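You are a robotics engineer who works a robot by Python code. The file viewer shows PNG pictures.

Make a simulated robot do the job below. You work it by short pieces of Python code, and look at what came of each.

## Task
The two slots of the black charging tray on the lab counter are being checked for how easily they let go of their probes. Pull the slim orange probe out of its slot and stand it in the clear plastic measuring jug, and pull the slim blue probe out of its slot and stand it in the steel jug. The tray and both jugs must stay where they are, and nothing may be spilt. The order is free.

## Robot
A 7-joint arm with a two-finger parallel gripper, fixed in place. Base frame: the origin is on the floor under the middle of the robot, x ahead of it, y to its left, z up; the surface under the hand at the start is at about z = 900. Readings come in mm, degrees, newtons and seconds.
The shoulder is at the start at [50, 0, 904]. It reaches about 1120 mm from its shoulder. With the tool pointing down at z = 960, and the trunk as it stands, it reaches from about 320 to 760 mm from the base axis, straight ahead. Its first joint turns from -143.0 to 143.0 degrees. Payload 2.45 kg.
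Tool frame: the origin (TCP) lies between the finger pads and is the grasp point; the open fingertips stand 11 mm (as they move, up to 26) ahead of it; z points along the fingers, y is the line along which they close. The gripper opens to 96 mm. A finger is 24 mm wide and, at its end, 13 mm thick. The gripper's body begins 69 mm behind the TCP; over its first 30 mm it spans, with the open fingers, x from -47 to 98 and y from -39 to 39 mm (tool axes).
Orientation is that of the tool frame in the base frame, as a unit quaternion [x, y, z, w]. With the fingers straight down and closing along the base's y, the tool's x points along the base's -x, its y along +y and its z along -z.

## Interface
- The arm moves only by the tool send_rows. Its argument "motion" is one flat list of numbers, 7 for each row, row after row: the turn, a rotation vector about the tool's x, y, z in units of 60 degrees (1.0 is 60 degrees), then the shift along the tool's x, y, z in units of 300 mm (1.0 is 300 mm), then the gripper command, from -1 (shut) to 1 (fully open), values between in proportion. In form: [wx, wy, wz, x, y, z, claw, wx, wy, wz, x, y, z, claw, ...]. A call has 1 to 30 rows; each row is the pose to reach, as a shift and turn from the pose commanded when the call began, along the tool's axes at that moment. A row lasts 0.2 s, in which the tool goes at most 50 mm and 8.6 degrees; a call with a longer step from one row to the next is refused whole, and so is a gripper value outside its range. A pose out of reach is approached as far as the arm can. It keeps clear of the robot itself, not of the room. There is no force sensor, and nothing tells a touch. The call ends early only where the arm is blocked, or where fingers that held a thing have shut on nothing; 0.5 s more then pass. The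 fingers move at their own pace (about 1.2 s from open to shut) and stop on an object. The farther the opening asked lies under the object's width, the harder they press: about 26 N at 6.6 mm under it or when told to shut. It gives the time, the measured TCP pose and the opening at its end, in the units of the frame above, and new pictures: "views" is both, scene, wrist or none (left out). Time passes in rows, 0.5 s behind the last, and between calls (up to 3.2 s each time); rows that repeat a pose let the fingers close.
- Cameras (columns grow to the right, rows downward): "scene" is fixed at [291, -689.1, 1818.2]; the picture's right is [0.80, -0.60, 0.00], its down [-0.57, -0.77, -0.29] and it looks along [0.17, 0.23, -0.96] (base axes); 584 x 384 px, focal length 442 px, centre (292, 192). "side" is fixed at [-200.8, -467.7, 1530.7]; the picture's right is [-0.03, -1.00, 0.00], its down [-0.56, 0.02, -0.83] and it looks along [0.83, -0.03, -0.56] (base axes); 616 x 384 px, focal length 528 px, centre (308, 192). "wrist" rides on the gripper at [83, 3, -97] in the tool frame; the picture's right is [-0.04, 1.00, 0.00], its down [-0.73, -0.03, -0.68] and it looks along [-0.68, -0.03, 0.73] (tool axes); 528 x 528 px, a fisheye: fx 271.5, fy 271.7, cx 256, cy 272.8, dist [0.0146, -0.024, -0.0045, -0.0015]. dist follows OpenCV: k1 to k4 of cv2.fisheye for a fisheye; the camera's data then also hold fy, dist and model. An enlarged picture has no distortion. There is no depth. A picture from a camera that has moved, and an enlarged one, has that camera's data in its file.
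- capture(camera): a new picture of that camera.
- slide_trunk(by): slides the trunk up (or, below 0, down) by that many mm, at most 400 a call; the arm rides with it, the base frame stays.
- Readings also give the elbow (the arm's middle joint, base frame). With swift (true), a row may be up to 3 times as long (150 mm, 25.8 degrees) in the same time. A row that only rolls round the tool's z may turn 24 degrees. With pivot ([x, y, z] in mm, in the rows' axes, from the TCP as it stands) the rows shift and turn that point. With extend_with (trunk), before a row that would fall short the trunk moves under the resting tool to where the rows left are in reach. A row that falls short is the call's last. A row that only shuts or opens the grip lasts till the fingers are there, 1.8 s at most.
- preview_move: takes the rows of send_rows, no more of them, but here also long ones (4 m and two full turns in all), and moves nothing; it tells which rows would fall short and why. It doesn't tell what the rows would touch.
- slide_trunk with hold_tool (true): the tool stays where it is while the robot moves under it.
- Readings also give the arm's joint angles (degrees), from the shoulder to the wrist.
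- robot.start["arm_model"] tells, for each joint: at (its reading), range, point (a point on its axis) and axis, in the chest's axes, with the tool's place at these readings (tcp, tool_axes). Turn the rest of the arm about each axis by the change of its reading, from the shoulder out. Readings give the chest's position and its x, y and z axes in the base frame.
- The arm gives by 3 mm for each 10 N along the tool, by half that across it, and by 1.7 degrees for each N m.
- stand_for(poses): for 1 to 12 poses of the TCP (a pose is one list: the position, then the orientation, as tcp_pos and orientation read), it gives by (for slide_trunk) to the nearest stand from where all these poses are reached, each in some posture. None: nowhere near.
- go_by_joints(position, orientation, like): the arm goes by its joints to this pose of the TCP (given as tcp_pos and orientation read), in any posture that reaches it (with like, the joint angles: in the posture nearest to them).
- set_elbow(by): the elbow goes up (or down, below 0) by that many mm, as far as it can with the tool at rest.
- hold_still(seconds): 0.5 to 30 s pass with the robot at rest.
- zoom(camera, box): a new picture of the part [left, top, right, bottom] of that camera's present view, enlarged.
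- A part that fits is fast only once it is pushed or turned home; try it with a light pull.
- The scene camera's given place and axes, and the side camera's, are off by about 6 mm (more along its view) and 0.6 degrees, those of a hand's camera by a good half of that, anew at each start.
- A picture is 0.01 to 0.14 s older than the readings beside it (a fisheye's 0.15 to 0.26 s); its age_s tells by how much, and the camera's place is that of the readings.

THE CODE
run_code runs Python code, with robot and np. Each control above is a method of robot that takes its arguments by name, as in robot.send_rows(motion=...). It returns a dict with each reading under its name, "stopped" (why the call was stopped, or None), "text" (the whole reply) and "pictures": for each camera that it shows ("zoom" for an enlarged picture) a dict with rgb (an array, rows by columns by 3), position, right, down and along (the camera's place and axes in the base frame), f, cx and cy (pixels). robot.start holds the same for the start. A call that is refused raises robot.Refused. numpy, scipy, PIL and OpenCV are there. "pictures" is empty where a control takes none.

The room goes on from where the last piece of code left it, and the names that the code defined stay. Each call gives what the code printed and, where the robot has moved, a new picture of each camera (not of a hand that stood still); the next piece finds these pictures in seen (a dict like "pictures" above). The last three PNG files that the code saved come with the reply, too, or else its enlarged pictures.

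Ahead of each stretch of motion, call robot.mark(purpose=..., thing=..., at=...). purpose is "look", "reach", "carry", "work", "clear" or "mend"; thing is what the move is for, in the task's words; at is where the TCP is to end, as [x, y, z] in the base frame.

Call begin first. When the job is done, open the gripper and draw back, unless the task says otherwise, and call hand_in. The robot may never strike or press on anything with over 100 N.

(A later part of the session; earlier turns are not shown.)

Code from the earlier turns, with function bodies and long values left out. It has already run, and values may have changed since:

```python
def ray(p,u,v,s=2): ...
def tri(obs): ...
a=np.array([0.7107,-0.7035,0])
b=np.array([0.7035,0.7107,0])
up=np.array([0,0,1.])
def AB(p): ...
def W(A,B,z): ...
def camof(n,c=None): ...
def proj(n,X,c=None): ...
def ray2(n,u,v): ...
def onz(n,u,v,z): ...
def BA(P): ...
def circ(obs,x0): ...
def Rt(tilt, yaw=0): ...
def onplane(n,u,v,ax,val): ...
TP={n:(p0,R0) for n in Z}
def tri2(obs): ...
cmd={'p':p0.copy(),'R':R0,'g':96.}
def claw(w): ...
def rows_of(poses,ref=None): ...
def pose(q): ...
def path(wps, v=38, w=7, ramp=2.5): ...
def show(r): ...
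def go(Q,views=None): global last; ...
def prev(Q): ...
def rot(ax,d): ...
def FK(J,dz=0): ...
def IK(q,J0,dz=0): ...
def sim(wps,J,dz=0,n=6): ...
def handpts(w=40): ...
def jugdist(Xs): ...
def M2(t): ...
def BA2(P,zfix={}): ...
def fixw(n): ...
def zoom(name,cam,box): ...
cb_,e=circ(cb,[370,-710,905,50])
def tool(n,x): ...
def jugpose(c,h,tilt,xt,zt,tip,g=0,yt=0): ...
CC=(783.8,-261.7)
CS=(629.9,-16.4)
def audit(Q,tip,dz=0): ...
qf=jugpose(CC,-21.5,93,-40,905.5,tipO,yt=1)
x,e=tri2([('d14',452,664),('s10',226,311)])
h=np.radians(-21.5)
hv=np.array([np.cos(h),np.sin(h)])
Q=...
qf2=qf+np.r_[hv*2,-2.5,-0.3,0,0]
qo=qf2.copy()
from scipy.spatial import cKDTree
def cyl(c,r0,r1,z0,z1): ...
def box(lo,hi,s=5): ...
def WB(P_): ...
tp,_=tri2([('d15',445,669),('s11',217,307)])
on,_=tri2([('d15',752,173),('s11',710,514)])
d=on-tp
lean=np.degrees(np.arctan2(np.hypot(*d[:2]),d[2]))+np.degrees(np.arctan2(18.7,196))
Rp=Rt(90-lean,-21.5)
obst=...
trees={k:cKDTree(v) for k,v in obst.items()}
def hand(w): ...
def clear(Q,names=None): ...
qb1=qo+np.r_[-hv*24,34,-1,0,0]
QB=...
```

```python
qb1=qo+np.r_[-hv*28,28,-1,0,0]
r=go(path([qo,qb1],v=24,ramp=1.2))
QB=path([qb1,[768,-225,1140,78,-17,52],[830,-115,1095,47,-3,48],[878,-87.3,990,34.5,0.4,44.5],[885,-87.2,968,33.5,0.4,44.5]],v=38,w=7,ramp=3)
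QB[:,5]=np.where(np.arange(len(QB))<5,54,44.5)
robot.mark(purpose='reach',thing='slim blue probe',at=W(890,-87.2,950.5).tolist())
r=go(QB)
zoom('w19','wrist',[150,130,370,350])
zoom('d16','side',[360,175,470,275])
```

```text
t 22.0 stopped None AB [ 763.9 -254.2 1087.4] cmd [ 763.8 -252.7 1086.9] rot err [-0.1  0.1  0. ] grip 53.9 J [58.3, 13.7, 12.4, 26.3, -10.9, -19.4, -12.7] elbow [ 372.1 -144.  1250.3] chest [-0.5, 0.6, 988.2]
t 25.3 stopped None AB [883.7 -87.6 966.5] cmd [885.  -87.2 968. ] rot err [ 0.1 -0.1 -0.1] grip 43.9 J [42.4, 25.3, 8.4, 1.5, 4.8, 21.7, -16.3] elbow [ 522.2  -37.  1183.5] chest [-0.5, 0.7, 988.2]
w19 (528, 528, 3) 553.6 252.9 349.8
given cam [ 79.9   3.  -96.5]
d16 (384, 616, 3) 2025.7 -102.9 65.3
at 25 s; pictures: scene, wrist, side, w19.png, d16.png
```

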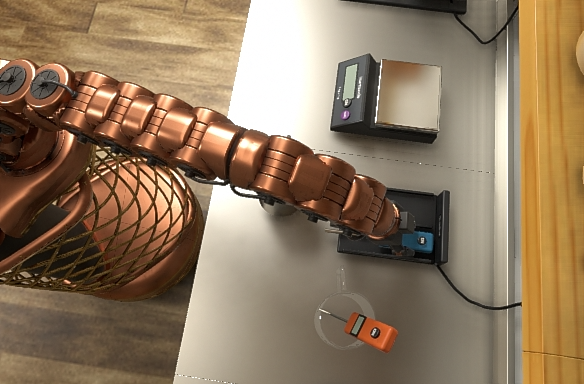

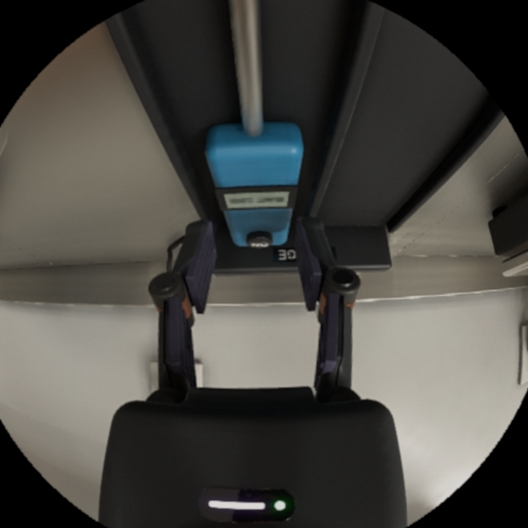

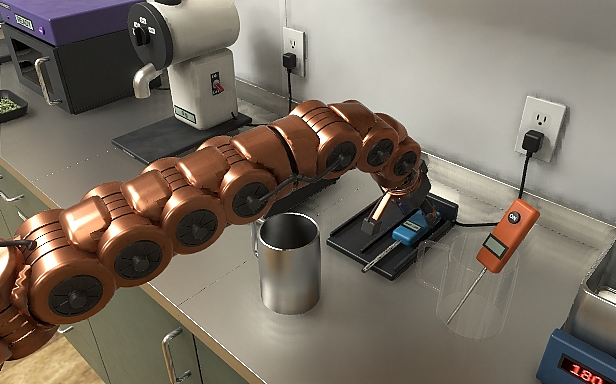

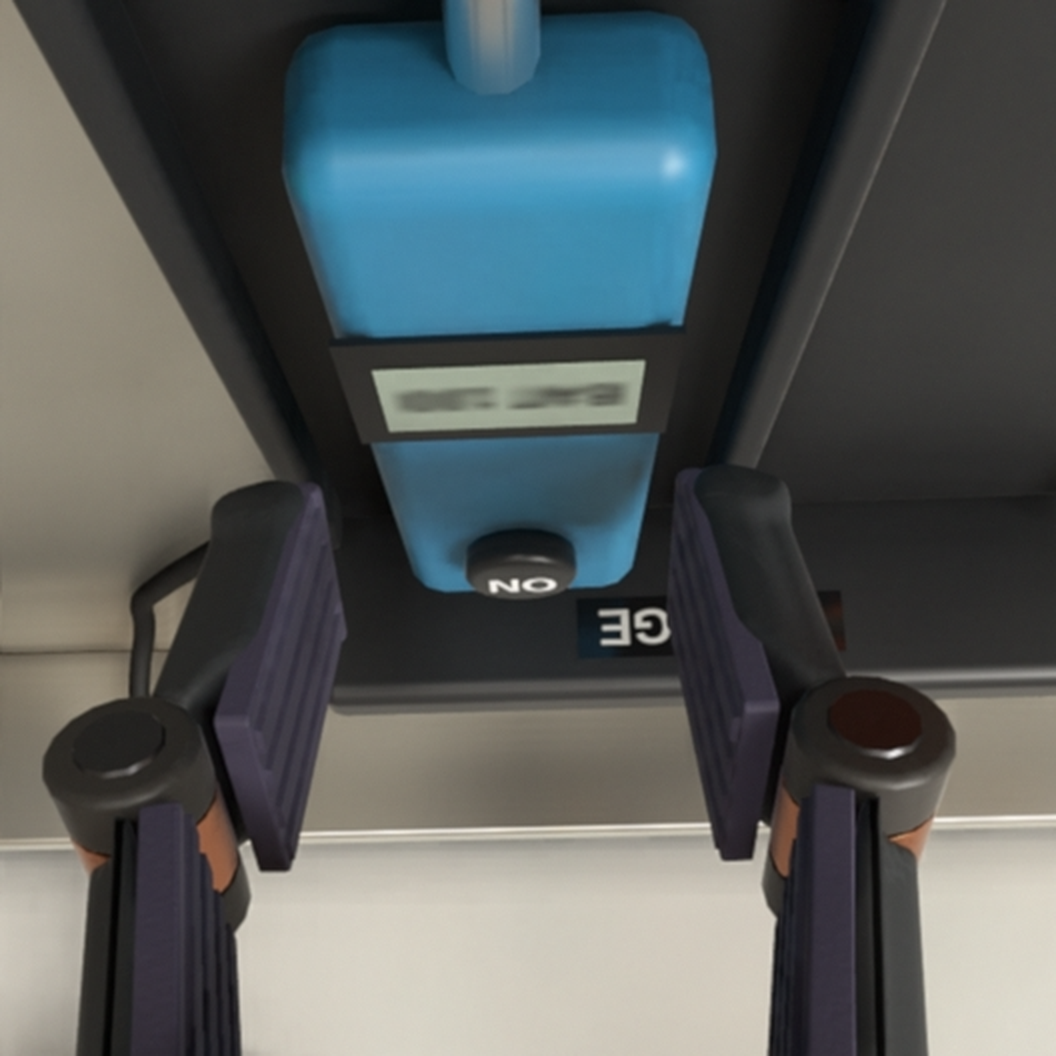

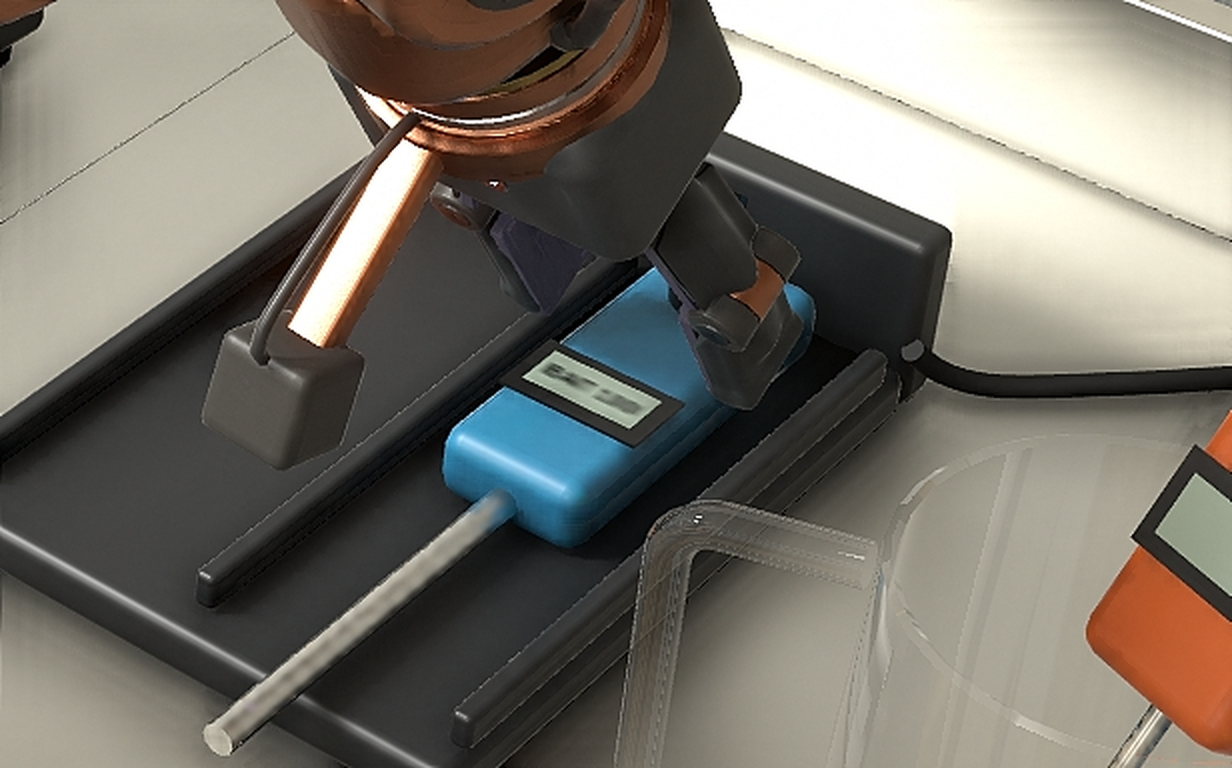

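```python
def rel(n,c):
    # display corners BL,TL,TR,BR -> display centre relative to the TCP (A,B,z), scaled by its known width
    z=TP[n][0][2]-20;Pq=np.array([onz(n,*uv,z) for uv in c]);o=camof(n)[0]
    wd=(np.linalg.norm(Pq[0]-Pq[1])+np.linalg.norm(Pq[2]-Pq[3]))/2;Pq=o+(Pq-o)*30.3/wd
    return AB(Pq.mean(0)-TP[n][0]),[tool(n,x).round(1).tolist() for x in Pq]
print('held',rel('w15',[(341,472),(640,463),(631,526),(362,535)]))
print('first',rel('w8',[(339,458),(637,449),(630,511),(360,520)]))
print('now',rel('w19',[(372,370),(645,360),(637,422),(388,432)]))
print('pre orange',rel('w14',[(367,353),(649,341),(640,414),(385,425)]))
print(tool('w19',onz('w19',523,586,938.5)),tool('w19',onz('w19',495,65,920)))
print(AB(FK(last['joint angles'])[0]))
for t in (32.5,33,33.5): print(IK([890,-85.5,950.5,t,0.4,44],np.array(last['joint angles'])));prev([[890,-85.5,950.5,t,0.4,44]])
```

```text
held (array([-14.7,  -1. , -15.6]), [[26.8, -15.0, 2.6], [26.6, 15.1, 2.6], [14.4, 15.2, 9.7], [14.3, -15.2, 9.8]])
first (array([-14.9,  -0.3, -17.4]), [[27.9, -15.2, 3.6], [27.8, 14.9, 3.3], [15.8, 15.1, 10.6], [15.5, -15.4, 11.0]])
now (array([ -6.9,   1.8, -32.4]), [[29.6, -13.1, 19.3], [29.6, 17.0, 19.2], [17.8, 17.2, 27.0], [17.5, -13.3, 27.3]])
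pre orange (array([-12.8,   1.2, -31.1]), [[32.4, -13.1, 17.4], [32.7, 17.1, 17.2], [20.4, 17.2, 24.2], [20.0, -13.2, 24.5]])
[-22.7   2.2  48.7] [59.7  2.  16.2]
[884.  -88.7 968. ]
(array([ 43.1,  27. ,   7.7,  -0.4,   5.8,  23. , -15.3]), np.float64(0.0010166902221855657))
every row is in reach
(array([ 42.8,  26.6,   8. ,   0.3,   5.7,  22.3, -15.7]), np.float64(0.0005738707417895585))
every row is in reach
(array([ 42.5,  26.2,   8.2,   0.9,   5.7,  21.7, -16.1]), np.float64(0.0002640084345263001))
every row is in reach
at 25 s; pictures: scene, wrist, side
```

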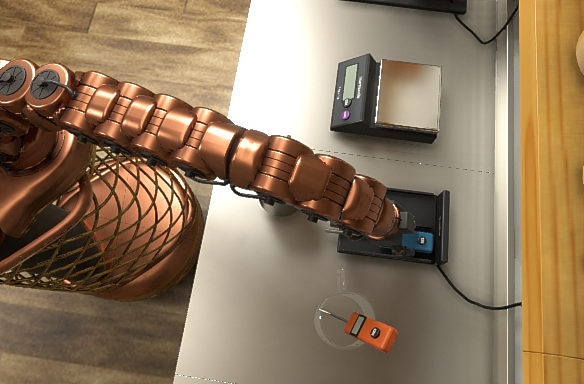

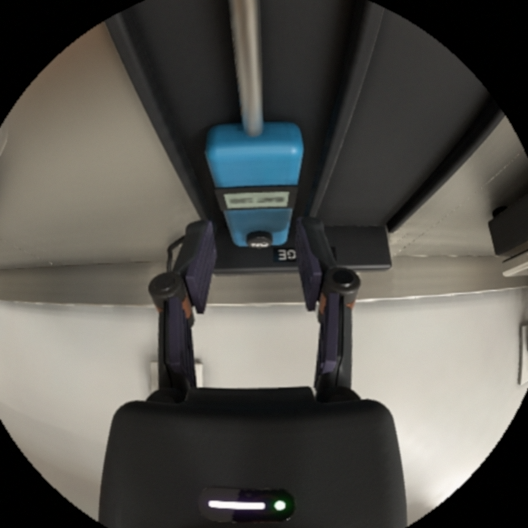

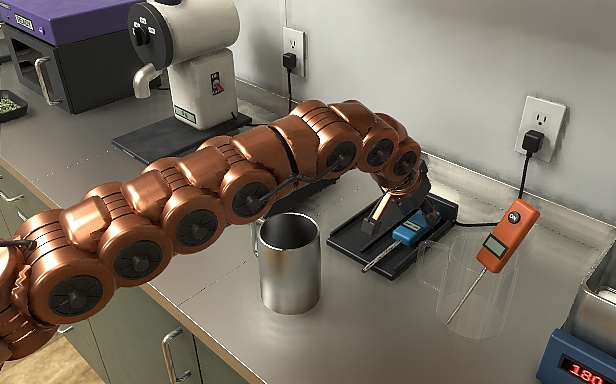

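```python
qg=np.array([890.5,-85.3,950.7,33.8,0.5,44.5])
r=go(np.array([[886,-85.7,965.8,33.6,0.5,44.5],[888,-85.3,960,33.7,0.5,44.5],[889.8,-85.3,953.8,33.8,0.5,44.5],qg]))
if r['tcp_pos'][2]<955:
    r=go(np.array([np.r_[qg[:5],0]]))
zoom('w20','wrist',[150,130,370,350])
zoom('d17','side',[360,175,470,275])
```

```text
t 26.5 stopped None AB [891.9 -86.7 949.8] cmd [890.5 -85.3 950.7] rot err [0.2 0.2 0. ] grip 43.7 J [42.5, 26.4, 8.2, 0.5, 5.7, 21.9, -16.0] elbow [ 523.7  -36.5 1167.6] chest [-0.5, 0.6, 988.2]
t 27.2 stopped None AB [891.1 -86.3 950.5] cmd [890.5 -85.3 950.7] rot err [0.3 0.2 0.1] grip 40.0 J [42.4, 26.4, 8.2, 0.6, 5.6, 21.8, -15.9] elbow [ 524.8  -35.8 1165.1] chest [-0.6, 0.7, 988.3]
w20 (528, 528, 3) 553.6 252.9 349.8
given cam [ 82.2   2.3 -95.9]
d17 (384, 616, 3) 2025.7 -102.9 65.3
at 27 s; pictures: scene, wrist, side, w20.png, d17.png
```

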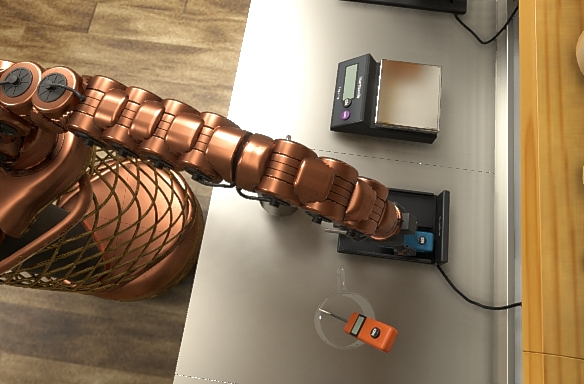

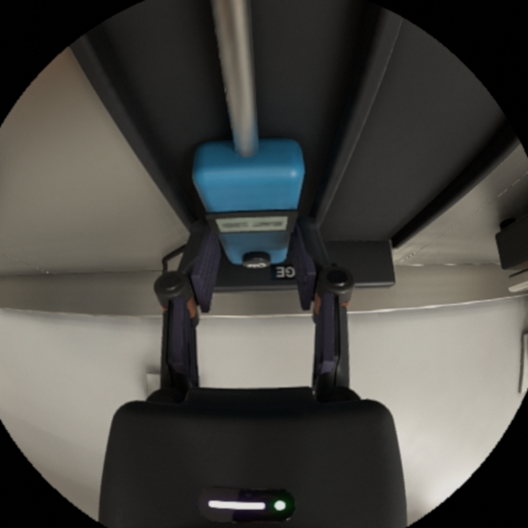

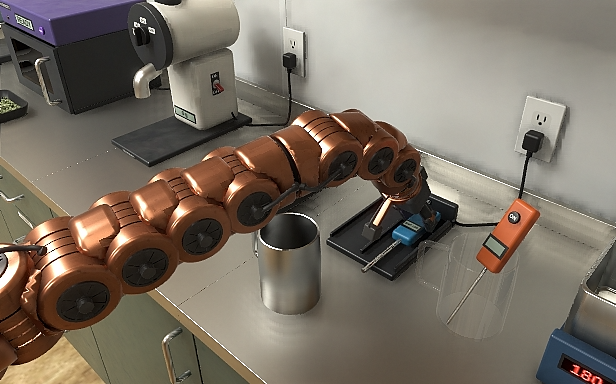

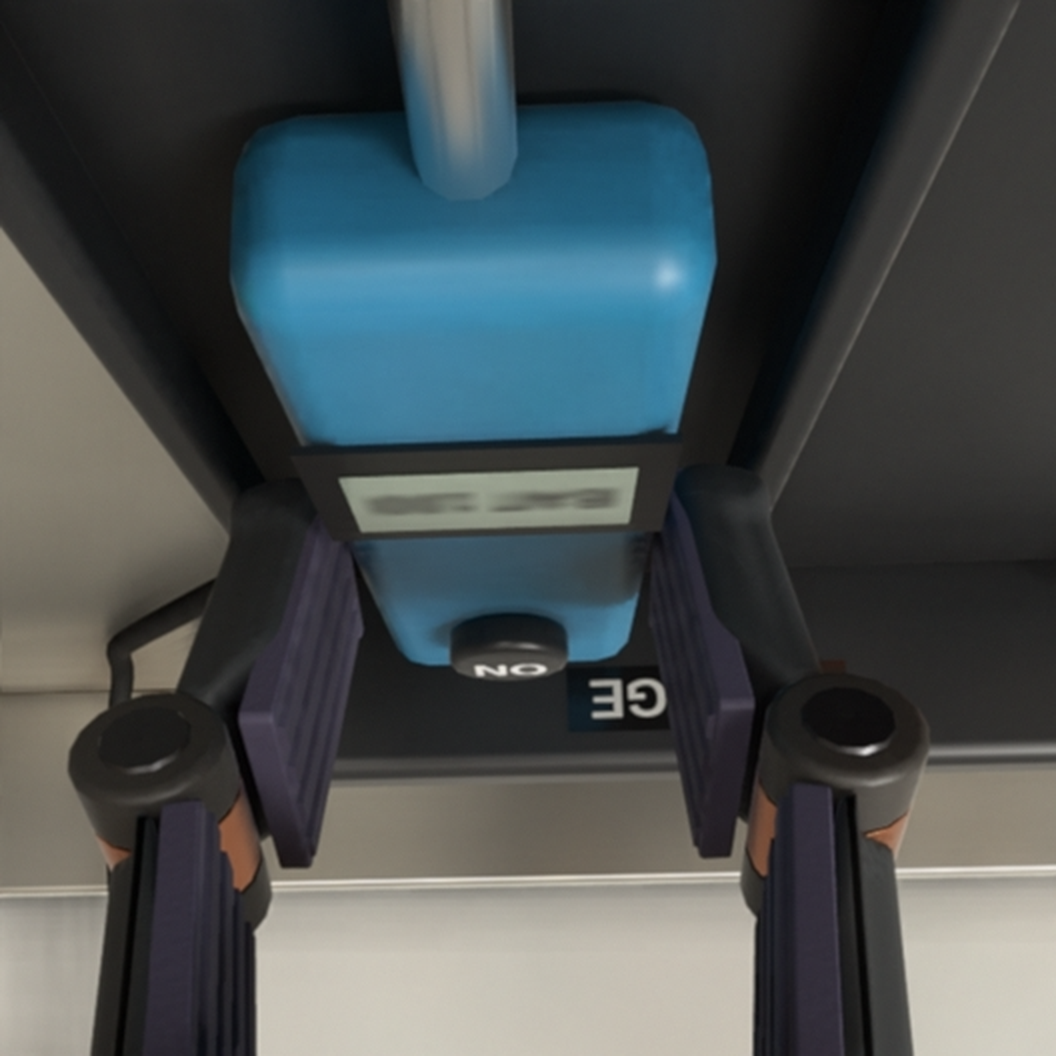

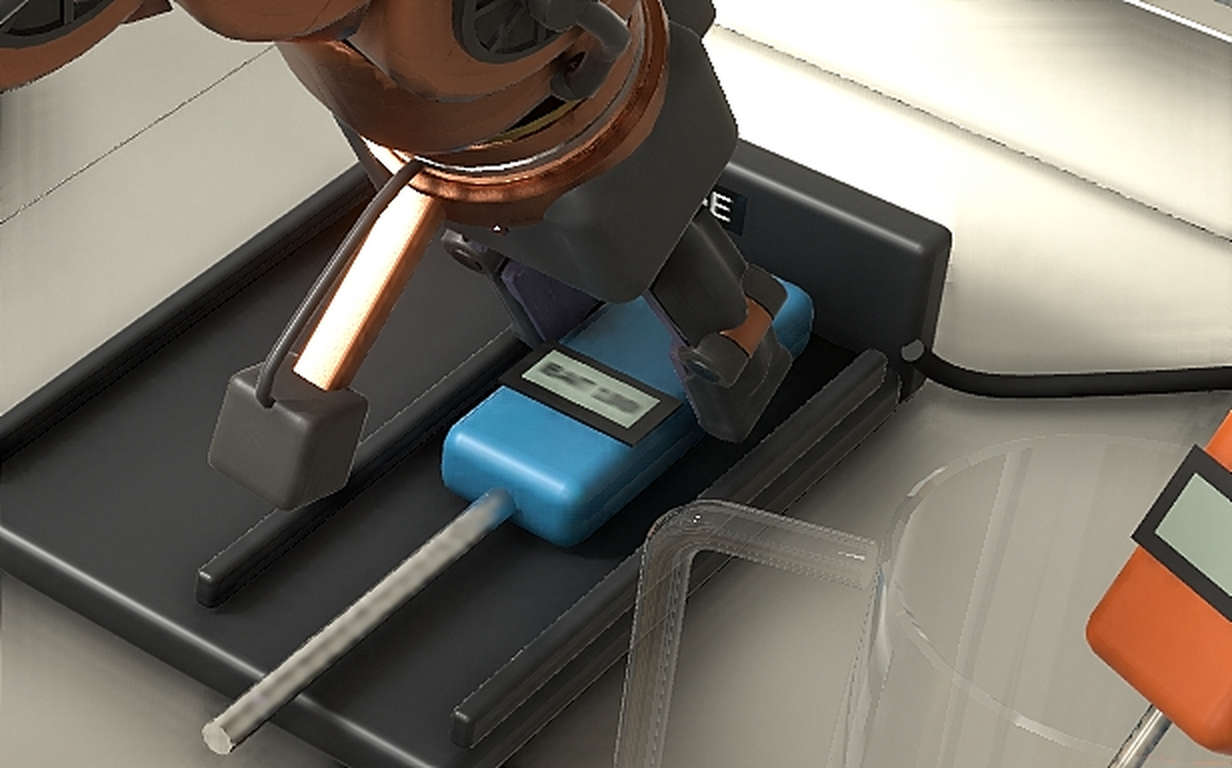

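```python
robot.mark(purpose='work',thing='slim blue probe',at=W(885,-85.3,974).tolist())
r=go(np.array([[890.3,-85.3,952.2,33.8,0.5,0],[889.7,-85.3,957,33.8,0.5,0],[888,-85.3,964.5,33.8,0.5,0],[886,-85.3,971.5,33.8,0.5,0],[885,-85.3,974,33.8,0.5,0]]))
zoom('w21','wrist',[150,130,370,350])
zoom('d18','side',[320,170,470,290])
```

```text
t 28.6 stopped None AB [885.4 -87.  973.9] cmd [885.  -85.3 974. ] rot err [0.1 0.4 0. ] grip 40.0 J [42.2, 25.4, 8.4, 1.0, 4.8, 22.2, -16.0] elbow [ 519.3  -34.3 1183.7] chest [-0.5, 0.6, 988.2]
w21 (528, 528, 3) 553.6 252.9 349.8
given cam [ 82.7   3.7 -95.6]
d18 (384, 616, 3) 1688.1 29.6 70.4
at 29 s; pictures: scene, wrist, side, w21.png, d18.png
```

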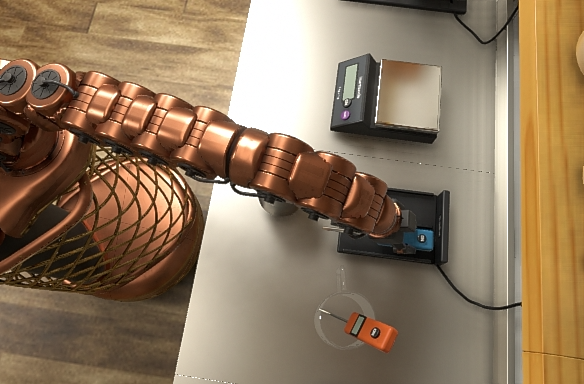

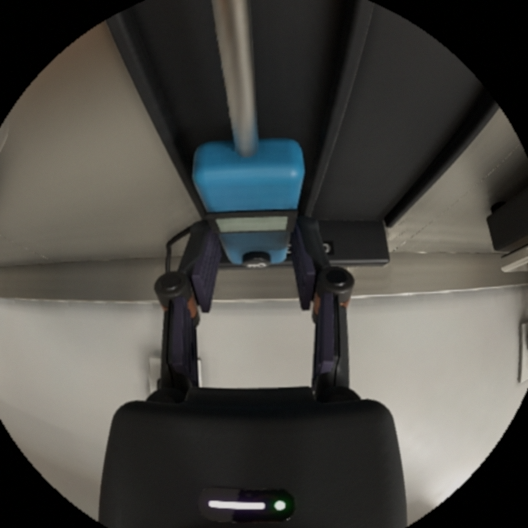

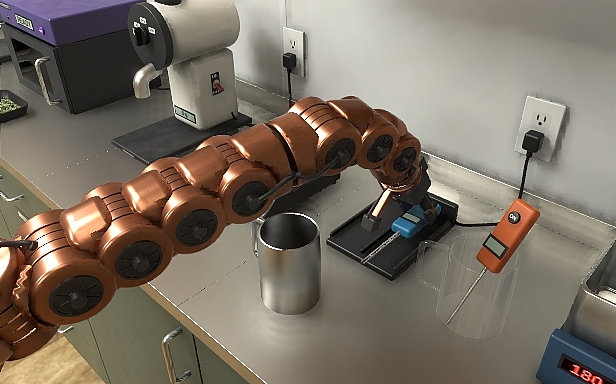

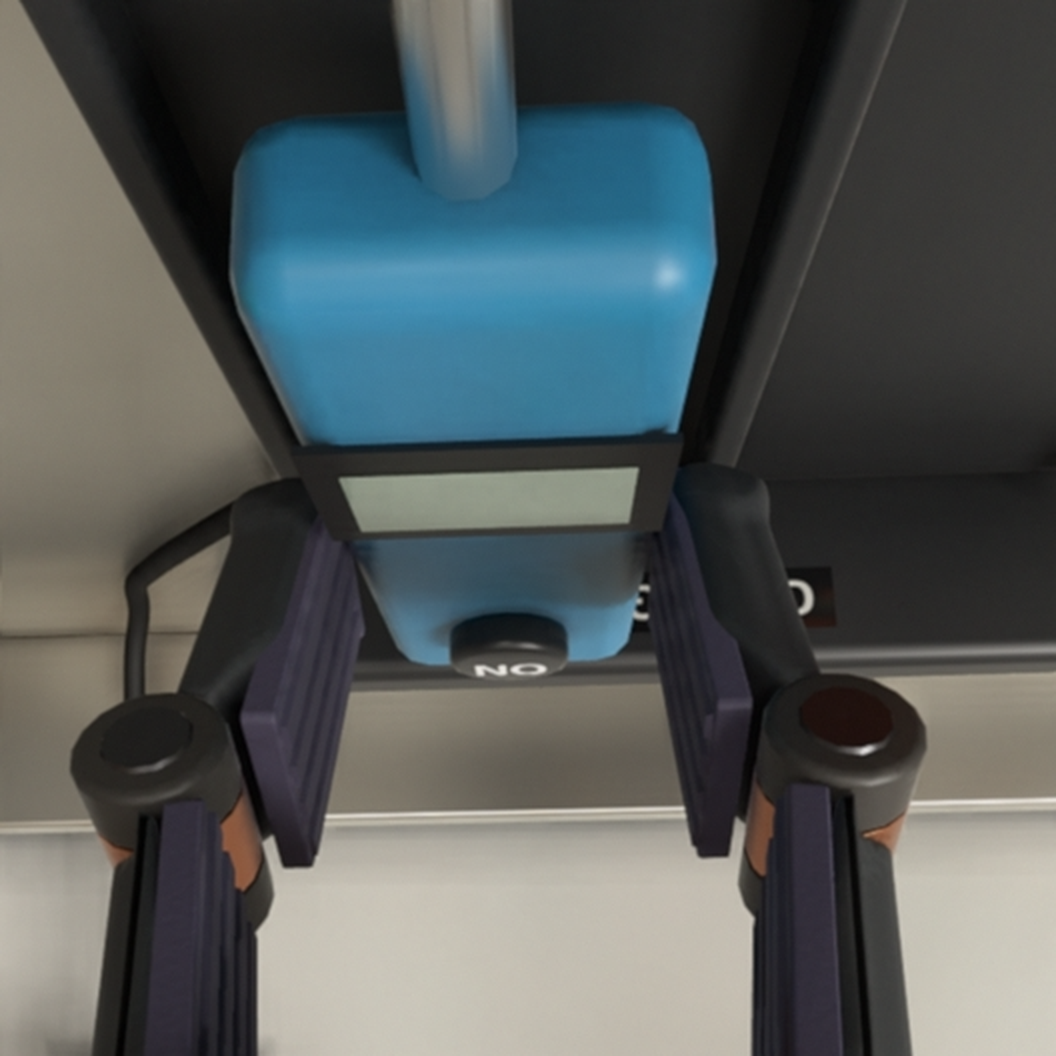

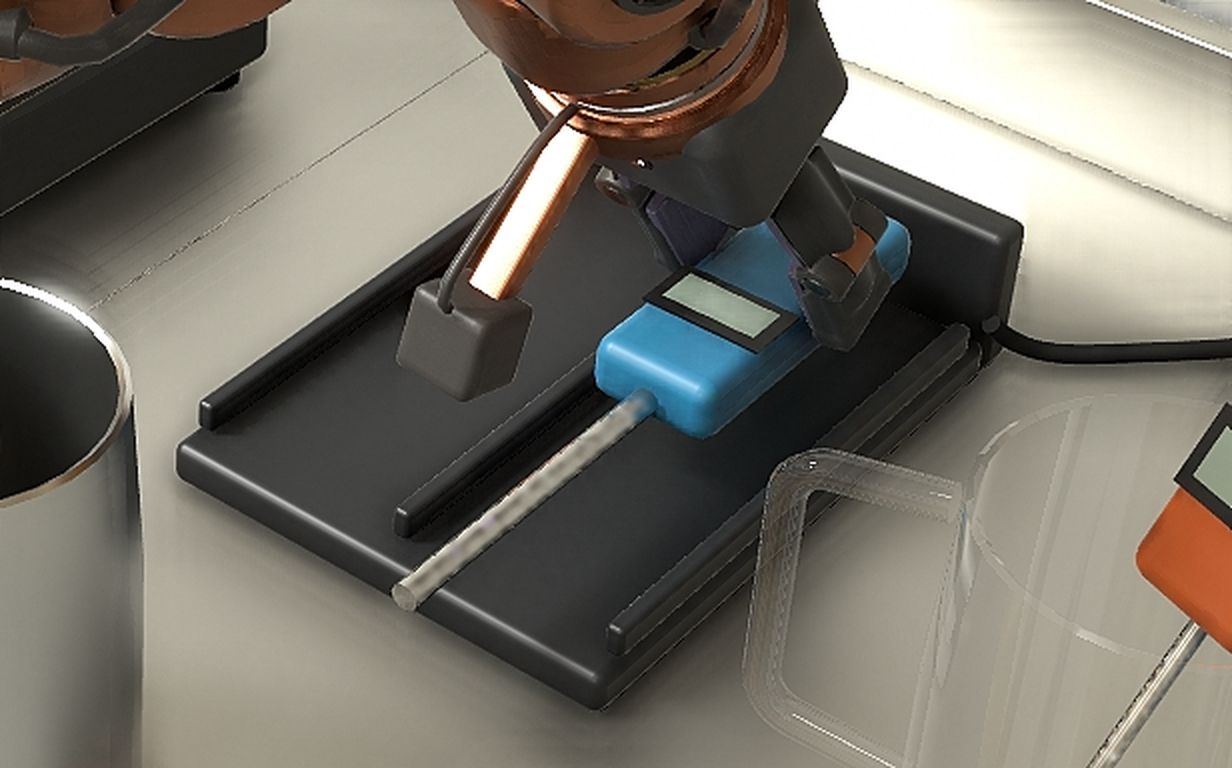

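```python
tipB=np.array([148.7,0,-63.5])
def bluepath(h,v=28,w=4.8):
    qa=jugpose(CS,h,95.5,-22,1050,tipB);qf=jugpose(CS,h,97,-38,905.5,tipB)
    Q=path([cmd['q'],[862,-84,1050,41,0,0],[780,-66,1170,65,h*.15,0],[qa[0]+28,qa[1]-14,qa[2]+14,90,h*.8,0],qa],v=v,w=w,ramp=3.5)
    return qa,qf,Q
for h in (15,22,28,35):
    qa,qf,Q=bluepath(h);hv=np.array([np.cos(np.radians(h)),np.sin(np.radians(h))])
    QQ=np.vstack([Q,path([qa,qf],v=45,ramp=1),qf+np.r_[-hv*22,40,-2,0,0],qf+np.r_[-hv*30,100,-10,0,0]])
    print('heading',h,len(Q),len(QQ),qf);prev(QQ)
    if h in (22,28): audit(QQ[::2],tipB)
```

```text
heading 15 19 26 [ 636.6  -14.6 1060.8   97.    15.     0. ]
would fall short: row 25 (row 25: joint 4 at its end (1 is at the shoulder); short by 21.0 mm and 1.0 degrees; another posture of the arm reaches the last pose; with extend_with the robot looks for a place from which the rows are in reach)
heading 22 20 27 [ 636.3  -13.8 1060.8   97.    22.     0. ]
every row is in reach
[884.3 -85.3 977.8  34.    0.4] tip [725.5 -86.5 947.1] cam [ 745.4  -83.4 1004.6] wrist [ 765.8  -86.2 1153.1] [ 42.   25.    8.5   1.6   4.7  21.7 -16.2] 0.0
[ 876.9  -85.  1007.5   36.4    0.1] tip [719.6 -85.4 970.4] cam [ 737.1  -82.3 1028.7] wrist [ 751.4  -85.3 1177.8] [ 41.7  22.8   8.8   4.    3.2  19.9 -16.3] 0.0
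[ 858.6  -83.7 1057.8   42.     0. ] tip [ 705.7  -83.7 1005.4] cam [ 717.4  -80.7 1065.1] wrist [ 716.9  -83.7 1215. ] [ 42.1  18.7   9.1   8.7   1.2  15.7 -16.9] 0.0
[ 833.4  -79.5 1104.9   49.6    0.7] tip [ 688.7  -81.2 1032.7] cam [ 692.4  -78.1 1093.5] wrist [ 672.2  -81.3 1241.9] [ 42.5  14.7  10.   13.5   0.3  10.7 -19.2] 0.0
[ 803.1  -72.4 1147.2   58.5    2. ] tip [ 671.3  -77.  1053.6] cam [ 665.5  -74.2 1114.2] wrist [ 622.8  -78.7 1257.8] [ 41.4  11.   13.   17.9  -1.4   5.6 -23.9] 0.0
[ 771.   -63.1 1176.8   67.5    4. ] tip [ 655.7  -71.1 1063.8] cam [ 640.5  -69.2 1122.7] wrist [ 576.1  -76.7 1257.9] [ 39.7   7.8  18.2  21.6  -6.4   0.8 -29.7] 0.0
[ 740.7  -50.  1198.4   75.8    7.9] tip [ 643.5  -63.5 1069.8] cam [ 619.9  -63.7 1126. ] wrist [ 537.5  -78.1 1250.4] [ 38.    5.2  26.1  24.1 -15.9  -2.1 -36.6] 0.0
[ 711.   -34.7 1213.2   83.4   12.9] tip [ 633.   -52.6 1072.7] cam [ 602.4  -56.6 1125.2] wrist [ 506.1  -81.7 1237.3] [ 37.4   3.   35.7  25.6 -28.   -2.9 -44.5] 0.0
[ 678.6  -18.2 1217.5   90.9   18.3] tip [ 620.6  -37.3 1067.8] cam [ 584.2  -46.2 1115.9] wrist [ 477.6  -84.5 1214.1] [ 47.3   3.6  36.   28.7 -65.8  -6.2 -11.8] 0.0
[ 657.6   -7.7 1205.9   95.    21.6] tip [ 610.8  -26.2 1052.2] cam [ 571.9  -38.3 1097.6] wrist [ 461.6  -85.2 1187.5] [ 53.8   4.8  36.   30.8 -75.5  -9.   -6.7] 0.0
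[ 652.6   -7.2 1186.2   95.7   22. ] tip [ 607.7  -25.4 1031.9] cam [ 568.4  -38.  1076.8] wrist [ 457.4  -86.1 1165.2] [ 56.5   5.8  35.9  31.7 -76.8 -10.2  -8.4] 0.0
[ 643.3  -11.  1114.6   96.4   22. ] tip [600.2 -28.4 959.7] cam [ 560.4  -41.2 1004. ] wrist [ 448.3  -89.8 1090.8] [ 62.7   9.5  34.5  33.5 -79.8 -14.1 -14.6] 0.0
[ 636.3  -13.8 1060.8   97.    22. ] tip [594.7 -30.6 905.5] cam [554.5 -43.6 949.4] wrist [ 441.6  -92.5 1035. ] [ 65.6  12.5  32.7  34.1 -82.9 -17.  -17.8] 0.0
[ 608.5  -25.1 1160.8   87.    22. ] tip [ 542.5  -51.7 1015.7] cam [ 509.9  -61.6 1066.2] wrist [ 412.6 -104.2 1171.9] [ 66.5   4.5  36.   33.8 -78.2  -6.5  -8.3] 0.0
heading 28 21 28 [ 636.   -13.2 1060.8   97.    28.     0. ]
every row is in reach
[884.3 -85.3 977.7  34.    0.4] tip [725.5 -86.5 947.1] cam [ 745.4  -83.4 1004.6] wrist [ 765.8  -86.2 1153. ] [ 42.   25.    8.5   1.6   4.7  21.7 -16.2] 0.0
[ 877.1  -85.  1006.9   36.3    0.1] tip [719.7 -85.3 969.9] cam [ 737.3  -82.3 1028.2] wrist [ 751.7  -85.2 1177.3] [ 41.7  22.8   8.8   3.9   3.2  19.9 -16.3] 0.0
[ 859.3  -83.8 1056.3   41.8    0. ] tip [ 706.1  -83.8 1004.4] cam [ 718.1  -80.8 1064.1] wrist [ 718.2  -83.8 1214. ] [ 42.   18.8   9.1   8.5   1.2  15.8 -16.8] 0.0
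[ 834.7  -79.8 1102.6   49.2    0.8] tip [ 689.6  -81.8 1031.4] cam [ 693.7  -78.7 1092.1] wrist [ 674.5  -82.  1240.8] [ 42.4  14.9  10.1  13.2   0.4  11.  -19.4] 0.0
[ 805.3  -73.  1144.6   57.9    2.4] tip [ 672.6  -78.6 1052.4] cam [ 667.4  -75.8 1113.1] wrist [ 626.2  -80.5 1257.1] [ 40.9  11.2  13.3  17.4  -1.1   6.1 -24.8] 0.0
[ 774.2  -64.1 1174.3   66.6    4.7] tip [ 657.2  -73.8 1063.1] cam [ 642.9  -72.  1122.3] wrist [ 580.6  -80.1 1258.4] [ 38.7   8.   18.9  20.9  -6.1   1.7 -31.3] 0.0
[ 745.   -51.7 1195.1   74.5    9. ] tip [ 645.3  -67.5 1068.8] cam [ 623.   -68.1 1125.5] wrist [ 543.7  -83.7 1251.7] [ 36.1   5.3  27.3  23.1 -15.2  -0.7 -39.5] 0.0
[ 717.9  -37.2 1210.    81.5   14.7] tip [ 635.9  -58.7 1072.4] cam [ 607.2  -63.1 1125.9] wrist [ 515.4  -90.1 1241.3] [ 34.8   3.1  36.   24.  -47.4  -0.9 -25.5] 0.1
[ 689.9  -21.9 1217.7   88.2   20.8] tip [ 626.2  -46.1 1071.1] cam [ 592.4  -55.7 1120.9] wrist [ 492.2  -96.9 1224.4] [ 49.4   4.7  28.5  27.6 -80.2  -7.8  15.4] 0.0
[ 663.    -8.4 1210.5   93.8   26.1] tip [ 614.9  -32.  1057.9] cam [ 578.   -46.8 1104.1] wrist [ 473.4 -101.3 1196.6] [ 56.    5.5  28.1  29.6 -85.3 -11.8  15.6] 0.0
[ 653.7   -3.7 1204.1   95.5   28. ] tip [ 610.5  -26.7 1050. ] cam [ 572.9  -43.3 1095. ] wrist [ 467.7 -102.6 1183.8] [ 58.3   6.   27.9  30.2 -87.  -13.2  15.1] 0.0
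[ 647.1   -7.3 1150.4   96.1   28. ] tip [605.2 -29.5 995.8] cam [ 567.2  -46.4 1040.4] wrist [ 461.3 -106.1 1128. ] [ 61.7   8.2  29.1  31.5 -87.4 -14.9   6.2] 0.0
[ 638.2  -12.  1078.7   96.8   28. ] tip [598.1 -33.3 923.6] cam [559.6 -50.4 967.6] wrist [ 452.7 -110.6 1053.6] [ 65.3  11.7  29.1  32.5 -89.5 -17.6  -2.6] 0.0
[ 616.6  -23.5 1100.8   95.    28. ] tip [572.2 -47.1 947.2] cam [534.9 -63.5 992.5] wrist [ 430.5 -122.4 1082.4] [ 70.2  10.   28.4  33.4 -91.  -16.2   0.6] 0.0
heading 35 21 28 [ 635.6  -12.4 1060.8   97.    35.     0. ]
every row is in reach
at 29 s; pictures: scene, wrist, side
```

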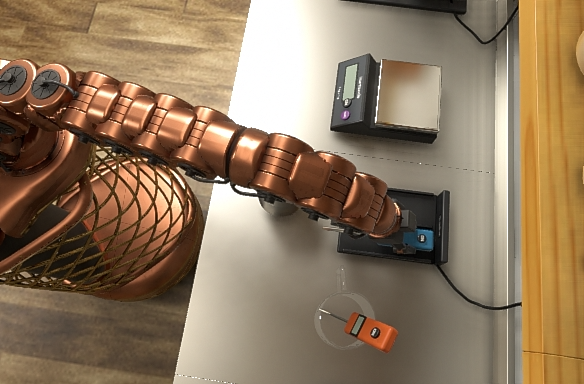

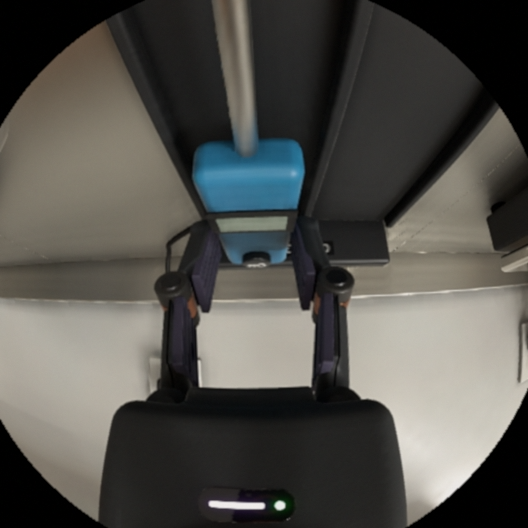

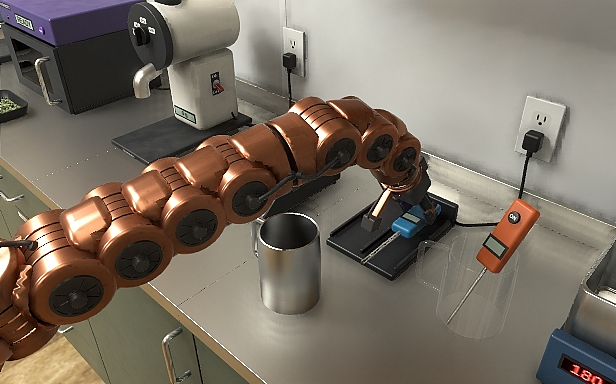

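```python
h=26;hv=np.array([np.cos(np.radians(h)),np.sin(np.radians(h))])
qa=jugpose(CS,h,96,-22,1050,tipB);qf=jugpose(CS,h,97,-38,905.5,tipB)
Q=path([cmd['q'],[866,-85,1045,42,-0.5,0],[812,-82,1160,68,-4,0],[745,-56,1215,89,0,0],[qa[0]+24,qa[1]-10,qa[2]+12,95,19,0],qa],v=28,w=4.8,ramp=3.5)
print(len(Q));QQ=np.vstack([Q,path([qa,qf],v=45,ramp=1),qf+np.r_[-hv*22,40,-2,0,0]])
audit(QQ,tipB);prev(QQ[-30:]);clear(QQ)
print('tip-steel',[round(float(trees['steel'].query(pose(q)[0]+pose(q)[1].apply(tipB))[0])) for q in Q])
```

```text
22
[884.1 -85.3 977.9  34.1   0.5] tip [725.4 -86.6 946.9] cam [ 745.2  -83.4 1004.5] wrist [ 765.4  -86.3 1153. ] [ 42.   24.9   8.5   1.7   4.7  21.6 -16.3] 0.0
[881.5 -85.3 989.4  35.2   0.3] tip [723.4 -86.2 955.5] cam [ 742.1  -83.1 1013.4] wrist [ 759.4  -86.  1162.2] [ 41.8  23.9   8.7   2.9   4.1  20.6 -16.5] 0.0
[ 876.8  -85.2 1008.6   37.3    0.1] tip [720.  -85.5 969.1] cam [ 736.6  -82.4 1027.6] wrist [ 748.7  -85.4 1177. ] [ 41.6  22.4   9.    4.7   3.1  19.  -16.6] 0.0
[ 869.2  -85.1 1035.2   40.6   -0.3] tip [715.  -84.2 986.7] cam [ 728.2  -81.3 1046.1] wrist [ 731.6  -84.3 1195.9] [ 41.6  20.2   9.2   7.2   1.8  16.6 -16.6] 0.0
[ 860.3  -84.9 1061.3   44.7   -0.9] tip [ 709.9  -82.5 1001.9] cam [ 718.9  -79.7 1062.1] wrist [ 711.5  -82.5 1211.8] [ 41.9  18.1   9.4   9.8   0.5  13.8 -16.3] 0.0
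[ 851.1  -84.5 1085.8   49.4   -1.7] tip [ 706.1  -80.2 1014.4] cam [ 710.2  -77.3 1075.1] wrist [ 690.6  -79.8 1223.7] [ 42.6  16.1   9.3  12.4  -0.6  10.7 -15.5] 0.0
[ 842.1  -84.1 1107.2   54.    -2.5] tip [ 703.5  -78.  1024.2] cam [ 702.7  -75.  1085.1] wrist [ 671.1  -76.6 1231.6] [ 43.5  14.5   9.1  14.7  -1.3   7.8 -14.6] 0.0
[ 832.8  -83.6 1126.6   58.7   -3.3] tip [ 701.5  -76.1 1032.5] cam [ 695.8  -72.8 1093.1] wrist [ 652.3  -73.3 1236.5] [ 44.5  13.1   8.8  16.7  -1.7   4.9 -14.1] 0.0
[ 822.9  -82.9 1144.3   63.4   -3.8] tip [ 699.8  -74.7 1039.7] cam [ 689.2  -71.  1099.6] wrist [ 634.1  -70.4 1239. ] [ 45.1  11.8   8.9  18.6  -1.9   2.  -14.2] 0.0
[ 811.6  -82.  1160.5   68.1   -4. ] tip [ 697.6  -74.  1046.1] cam [ 682.1  -69.9 1104.9] wrist [ 615.7  -68.3 1239.2] [ 45.   10.6   9.9  20.4  -2.9  -0.8 -15.1] 0.0
[ 799.6  -79.5 1175.4   72.9   -3.8] tip [ 695.4  -72.7 1051.9] cam [ 675.1  -68.3 1109.2] wrist [ 597.9  -66.2 1237.7] [ 44.5   9.5  11.4  22.1  -5.2  -3.5 -16.2] 0.0
[ 787.2  -75.2 1189.2   77.6   -3.2] tip [ 693.3  -69.9 1057.7] cam [ 668.4  -65.5 1113.1] wrist [ 580.8  -63.6 1234.7] [ 44.2   8.6  13.1  23.6  -8.2  -6.1 -16.9] 0.0
[ 773.4  -69.4 1201.8   82.2   -2.4] tip [ 690.5  -66.  1063.1] cam [ 661.1  -61.7 1116.3] wrist [ 564.   -60.7 1230.4] [ 44.4   7.7  14.8  25.2 -11.9  -8.6 -17.4] 0.0
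[ 756.8  -61.6 1212.2   86.8   -1.1] tip [ 685.1  -60.3 1067.2] cam [ 651.5  -56.6 1117.9] wrist [ 545.6  -57.6 1224. ] [ 45.3   6.9  16.3  26.8 -16.4 -11.1 -17.6] 0.0
[ 734.   -50.2 1215.5   90.4    1.7] tip [ 671.6  -52.  1066.3] cam [ 634.7  -50.1 1114.7] wrist [ 522.5  -56.4 1213.9] [ 47.4   6.1  18.3  28.7 -23.2 -13.2 -17.3] 0.0
[ 717.   -39.6 1216.    92.2    6.1] tip [ 659.6  -45.7 1065. ] cam [ 621.1  -46.8 1112.3] wrist [ 506.8  -62.  1207.9] [ 49.3   5.7  21.1  29.5 -33.3 -13.4 -15.7] 0.0
[ 702.8  -30.2 1216.3   93.4   10.7] tip [ 649.1  -40.3 1064.1] cam [ 609.9  -44.7 1110.6] wrist [ 495.2  -69.3 1203.9] [ 50.9   5.4  24.   29.9 -44.1 -12.9 -12.8] 0.0
[ 688.9  -21.6 1216.5   94.3   15.3] tip [ 638.6  -35.3 1063.4] cam [ 599.2  -43.  1109.2] wrist [ 485.4  -77.3 1200.6] [ 52.5   5.3  26.4  30.1 -55.7 -12.2  -7.7] 0.0
[ 673.6  -13.6 1216.1   95.2   20. ] tip [ 626.7  -30.6 1062.3] cam [ 587.4  -41.7 1107.5] wrist [ 475.5  -85.6 1197.1] [ 55.1   5.3  27.1  30.4 -67.2 -12.4   0.4] 0.0
[ 662.1   -8.7 1210.7   95.7   23.3] tip [ 617.6  -27.9 1056.4] cam [ 578.6  -41.4 1101.2] wrist [ 468.7  -92.  1189.7] [ 57.8   5.7  26.2  30.7 -74.1 -13.4   6.4] 0.0
[ 655.2   -6.  1206.    95.9   25.3] tip [ 612.   -26.5 1051.6] cam [ 573.4  -41.4 1096.2] wrist [ 465.   -96.1 1184.2] [ 59.6   5.9  25.4  31.  -77.6 -14.2   9.6] 0.0
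[ 652.9   -5.2 1204.5   96.    26. ] tip [ 610.1  -26.  1050. ] cam [ 571.6  -41.5 1094.6] wrist [ 463.8  -97.4 1182.4] [ 60.2   6.   25.1  31.  -78.7 -14.5  10.6] 0.0
[ 650.8   -6.2 1186.6   96.1   26. ] tip [ 608.3  -26.9 1031.9] cam [ 569.7  -42.4 1076.5] wrist [ 461.7  -98.4 1164. ] [ 61.5   6.7  25.1  31.5 -78.5 -15.2   7.7] 0.0
[ 646.6   -8.2 1150.6   96.4   26. ] tip [604.7 -28.7 995.8] cam [ 566.   -44.3 1040.2] wrist [ 457.6 -100.4 1127.1] [ 63.9   8.2  24.9  32.4 -78.4 -16.8   2.6] 0.0
[ 642.4  -10.3 1114.7   96.6   26. ] tip [601.1 -30.4 959.7] cam [ 562.2  -46.1 1003.8] wrist [ 453.5 -102.4 1090.3] [ 66.    9.9  24.3  33.  -78.9 -18.5  -1.7] 0.0
[ 638.2  -12.3 1078.8   96.9   26. ] tip [597.6 -32.2 923.6] cam [558.4 -47.9 967.5] wrist [ 449.4 -104.4 1053.5] [ 67.6  11.7  23.5  33.3 -79.7 -20.1  -5.4] 0.0
[ 636.1  -13.4 1060.8   97.    26. ] tip [595.8 -33.1 905.5] cam [556.5 -48.8 949.4] wrist [ 447.3 -105.4 1035. ] [ 68.2  12.6  23.1  33.4 -80.2 -21.   -7.1] 0.0
[ 616.3  -23.  1100.8   95.    26. ] tip [571.1 -45.1 947.2] cam [533.3 -60.2 992.5] wrist [ 426.9 -115.4 1082.4] [ 71.9   9.8  23.4  34.2 -81.5 -18.5  -2.6] 0.0
every row is in reach
{('fing', 'clear'): (50.5, 0.33), ('palm', 'clear'): (35.0, 0), ('cam', 'clear'): (60.9, 0), ('cam', 'steel'): (11.7, 23.33), ('wrist', 'clear'): (42.9, 0), ('palm', 'steel'): (10.1, 25.66), ('wrist', 'steel'): (55.7, 24.66), ('fing', 'steel'): (11.7, 26)}
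tip-steel [67, 65, 62, 57, 53, 50, 47, 45, 44, 44, 44, 45, 45, 44, 37, 36, 38, 43, 47, 41, 35, 33]
at 29 s; pictures: scene, wrist, side
```

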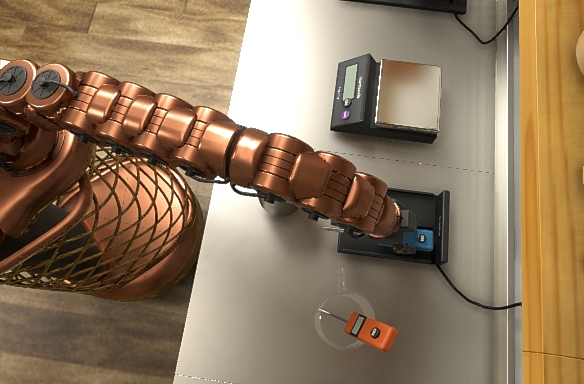

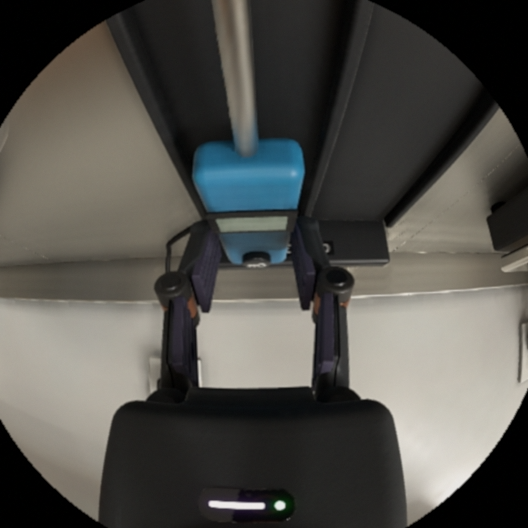

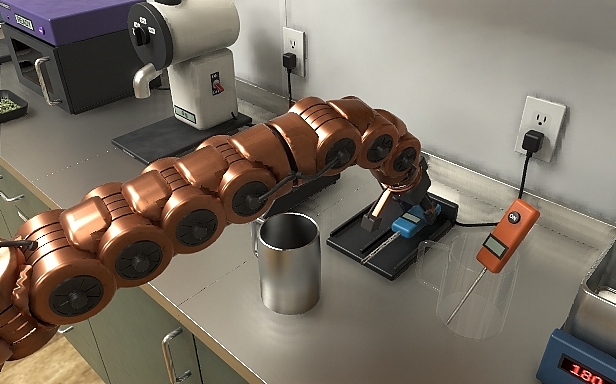

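```python
qa=jugpose(CS,h,96,-26,1050,tipB)
Q=path([cmd['q'],[866,-85,1045,42,-0.5,0],[812,-82,1160,68,-4,0],[745,-56,1215,89,0,0],[qa[0]+24,qa[1]-10,qa[2]+12,95,19,0],qa],v=28,w=4.5,ramp=3.5)
robot.mark(purpose='carry',thing='slim blue probe',at=W(*qf[:3]).tolist())
r=go(Q)
zoom('w22','wrist',[150,130,370,350])
zoom('d19','side',[200,70,400,320])
zoom('s12','scene',[215,110,365,235])
```

```text
t 33.5 stopped None AB [ 649.6   -7.5 1202.9] cmd [ 649.3   -6.9 1204.5] rot err [0.3 0.  0.1] grip 40.0 J [59.4, 5.8, 28.1, 30.9, -82.1, -13.1, 9.6] elbow [ 232.9 -184.  1287.1] chest [0.4, 1.0, 989.5]
w22 (528, 528, 3) 553.6 252.9 349.8
given cam [ 82.1   1.3 -96.3]
d19 (384, 616, 3) 810.3 320.3 187.4
s12 (384, 584, 3) 1356.3 298.1 251.9
at 33 s; pictures: scene, wrist, side, w22.png, d19.png, s12.png
```

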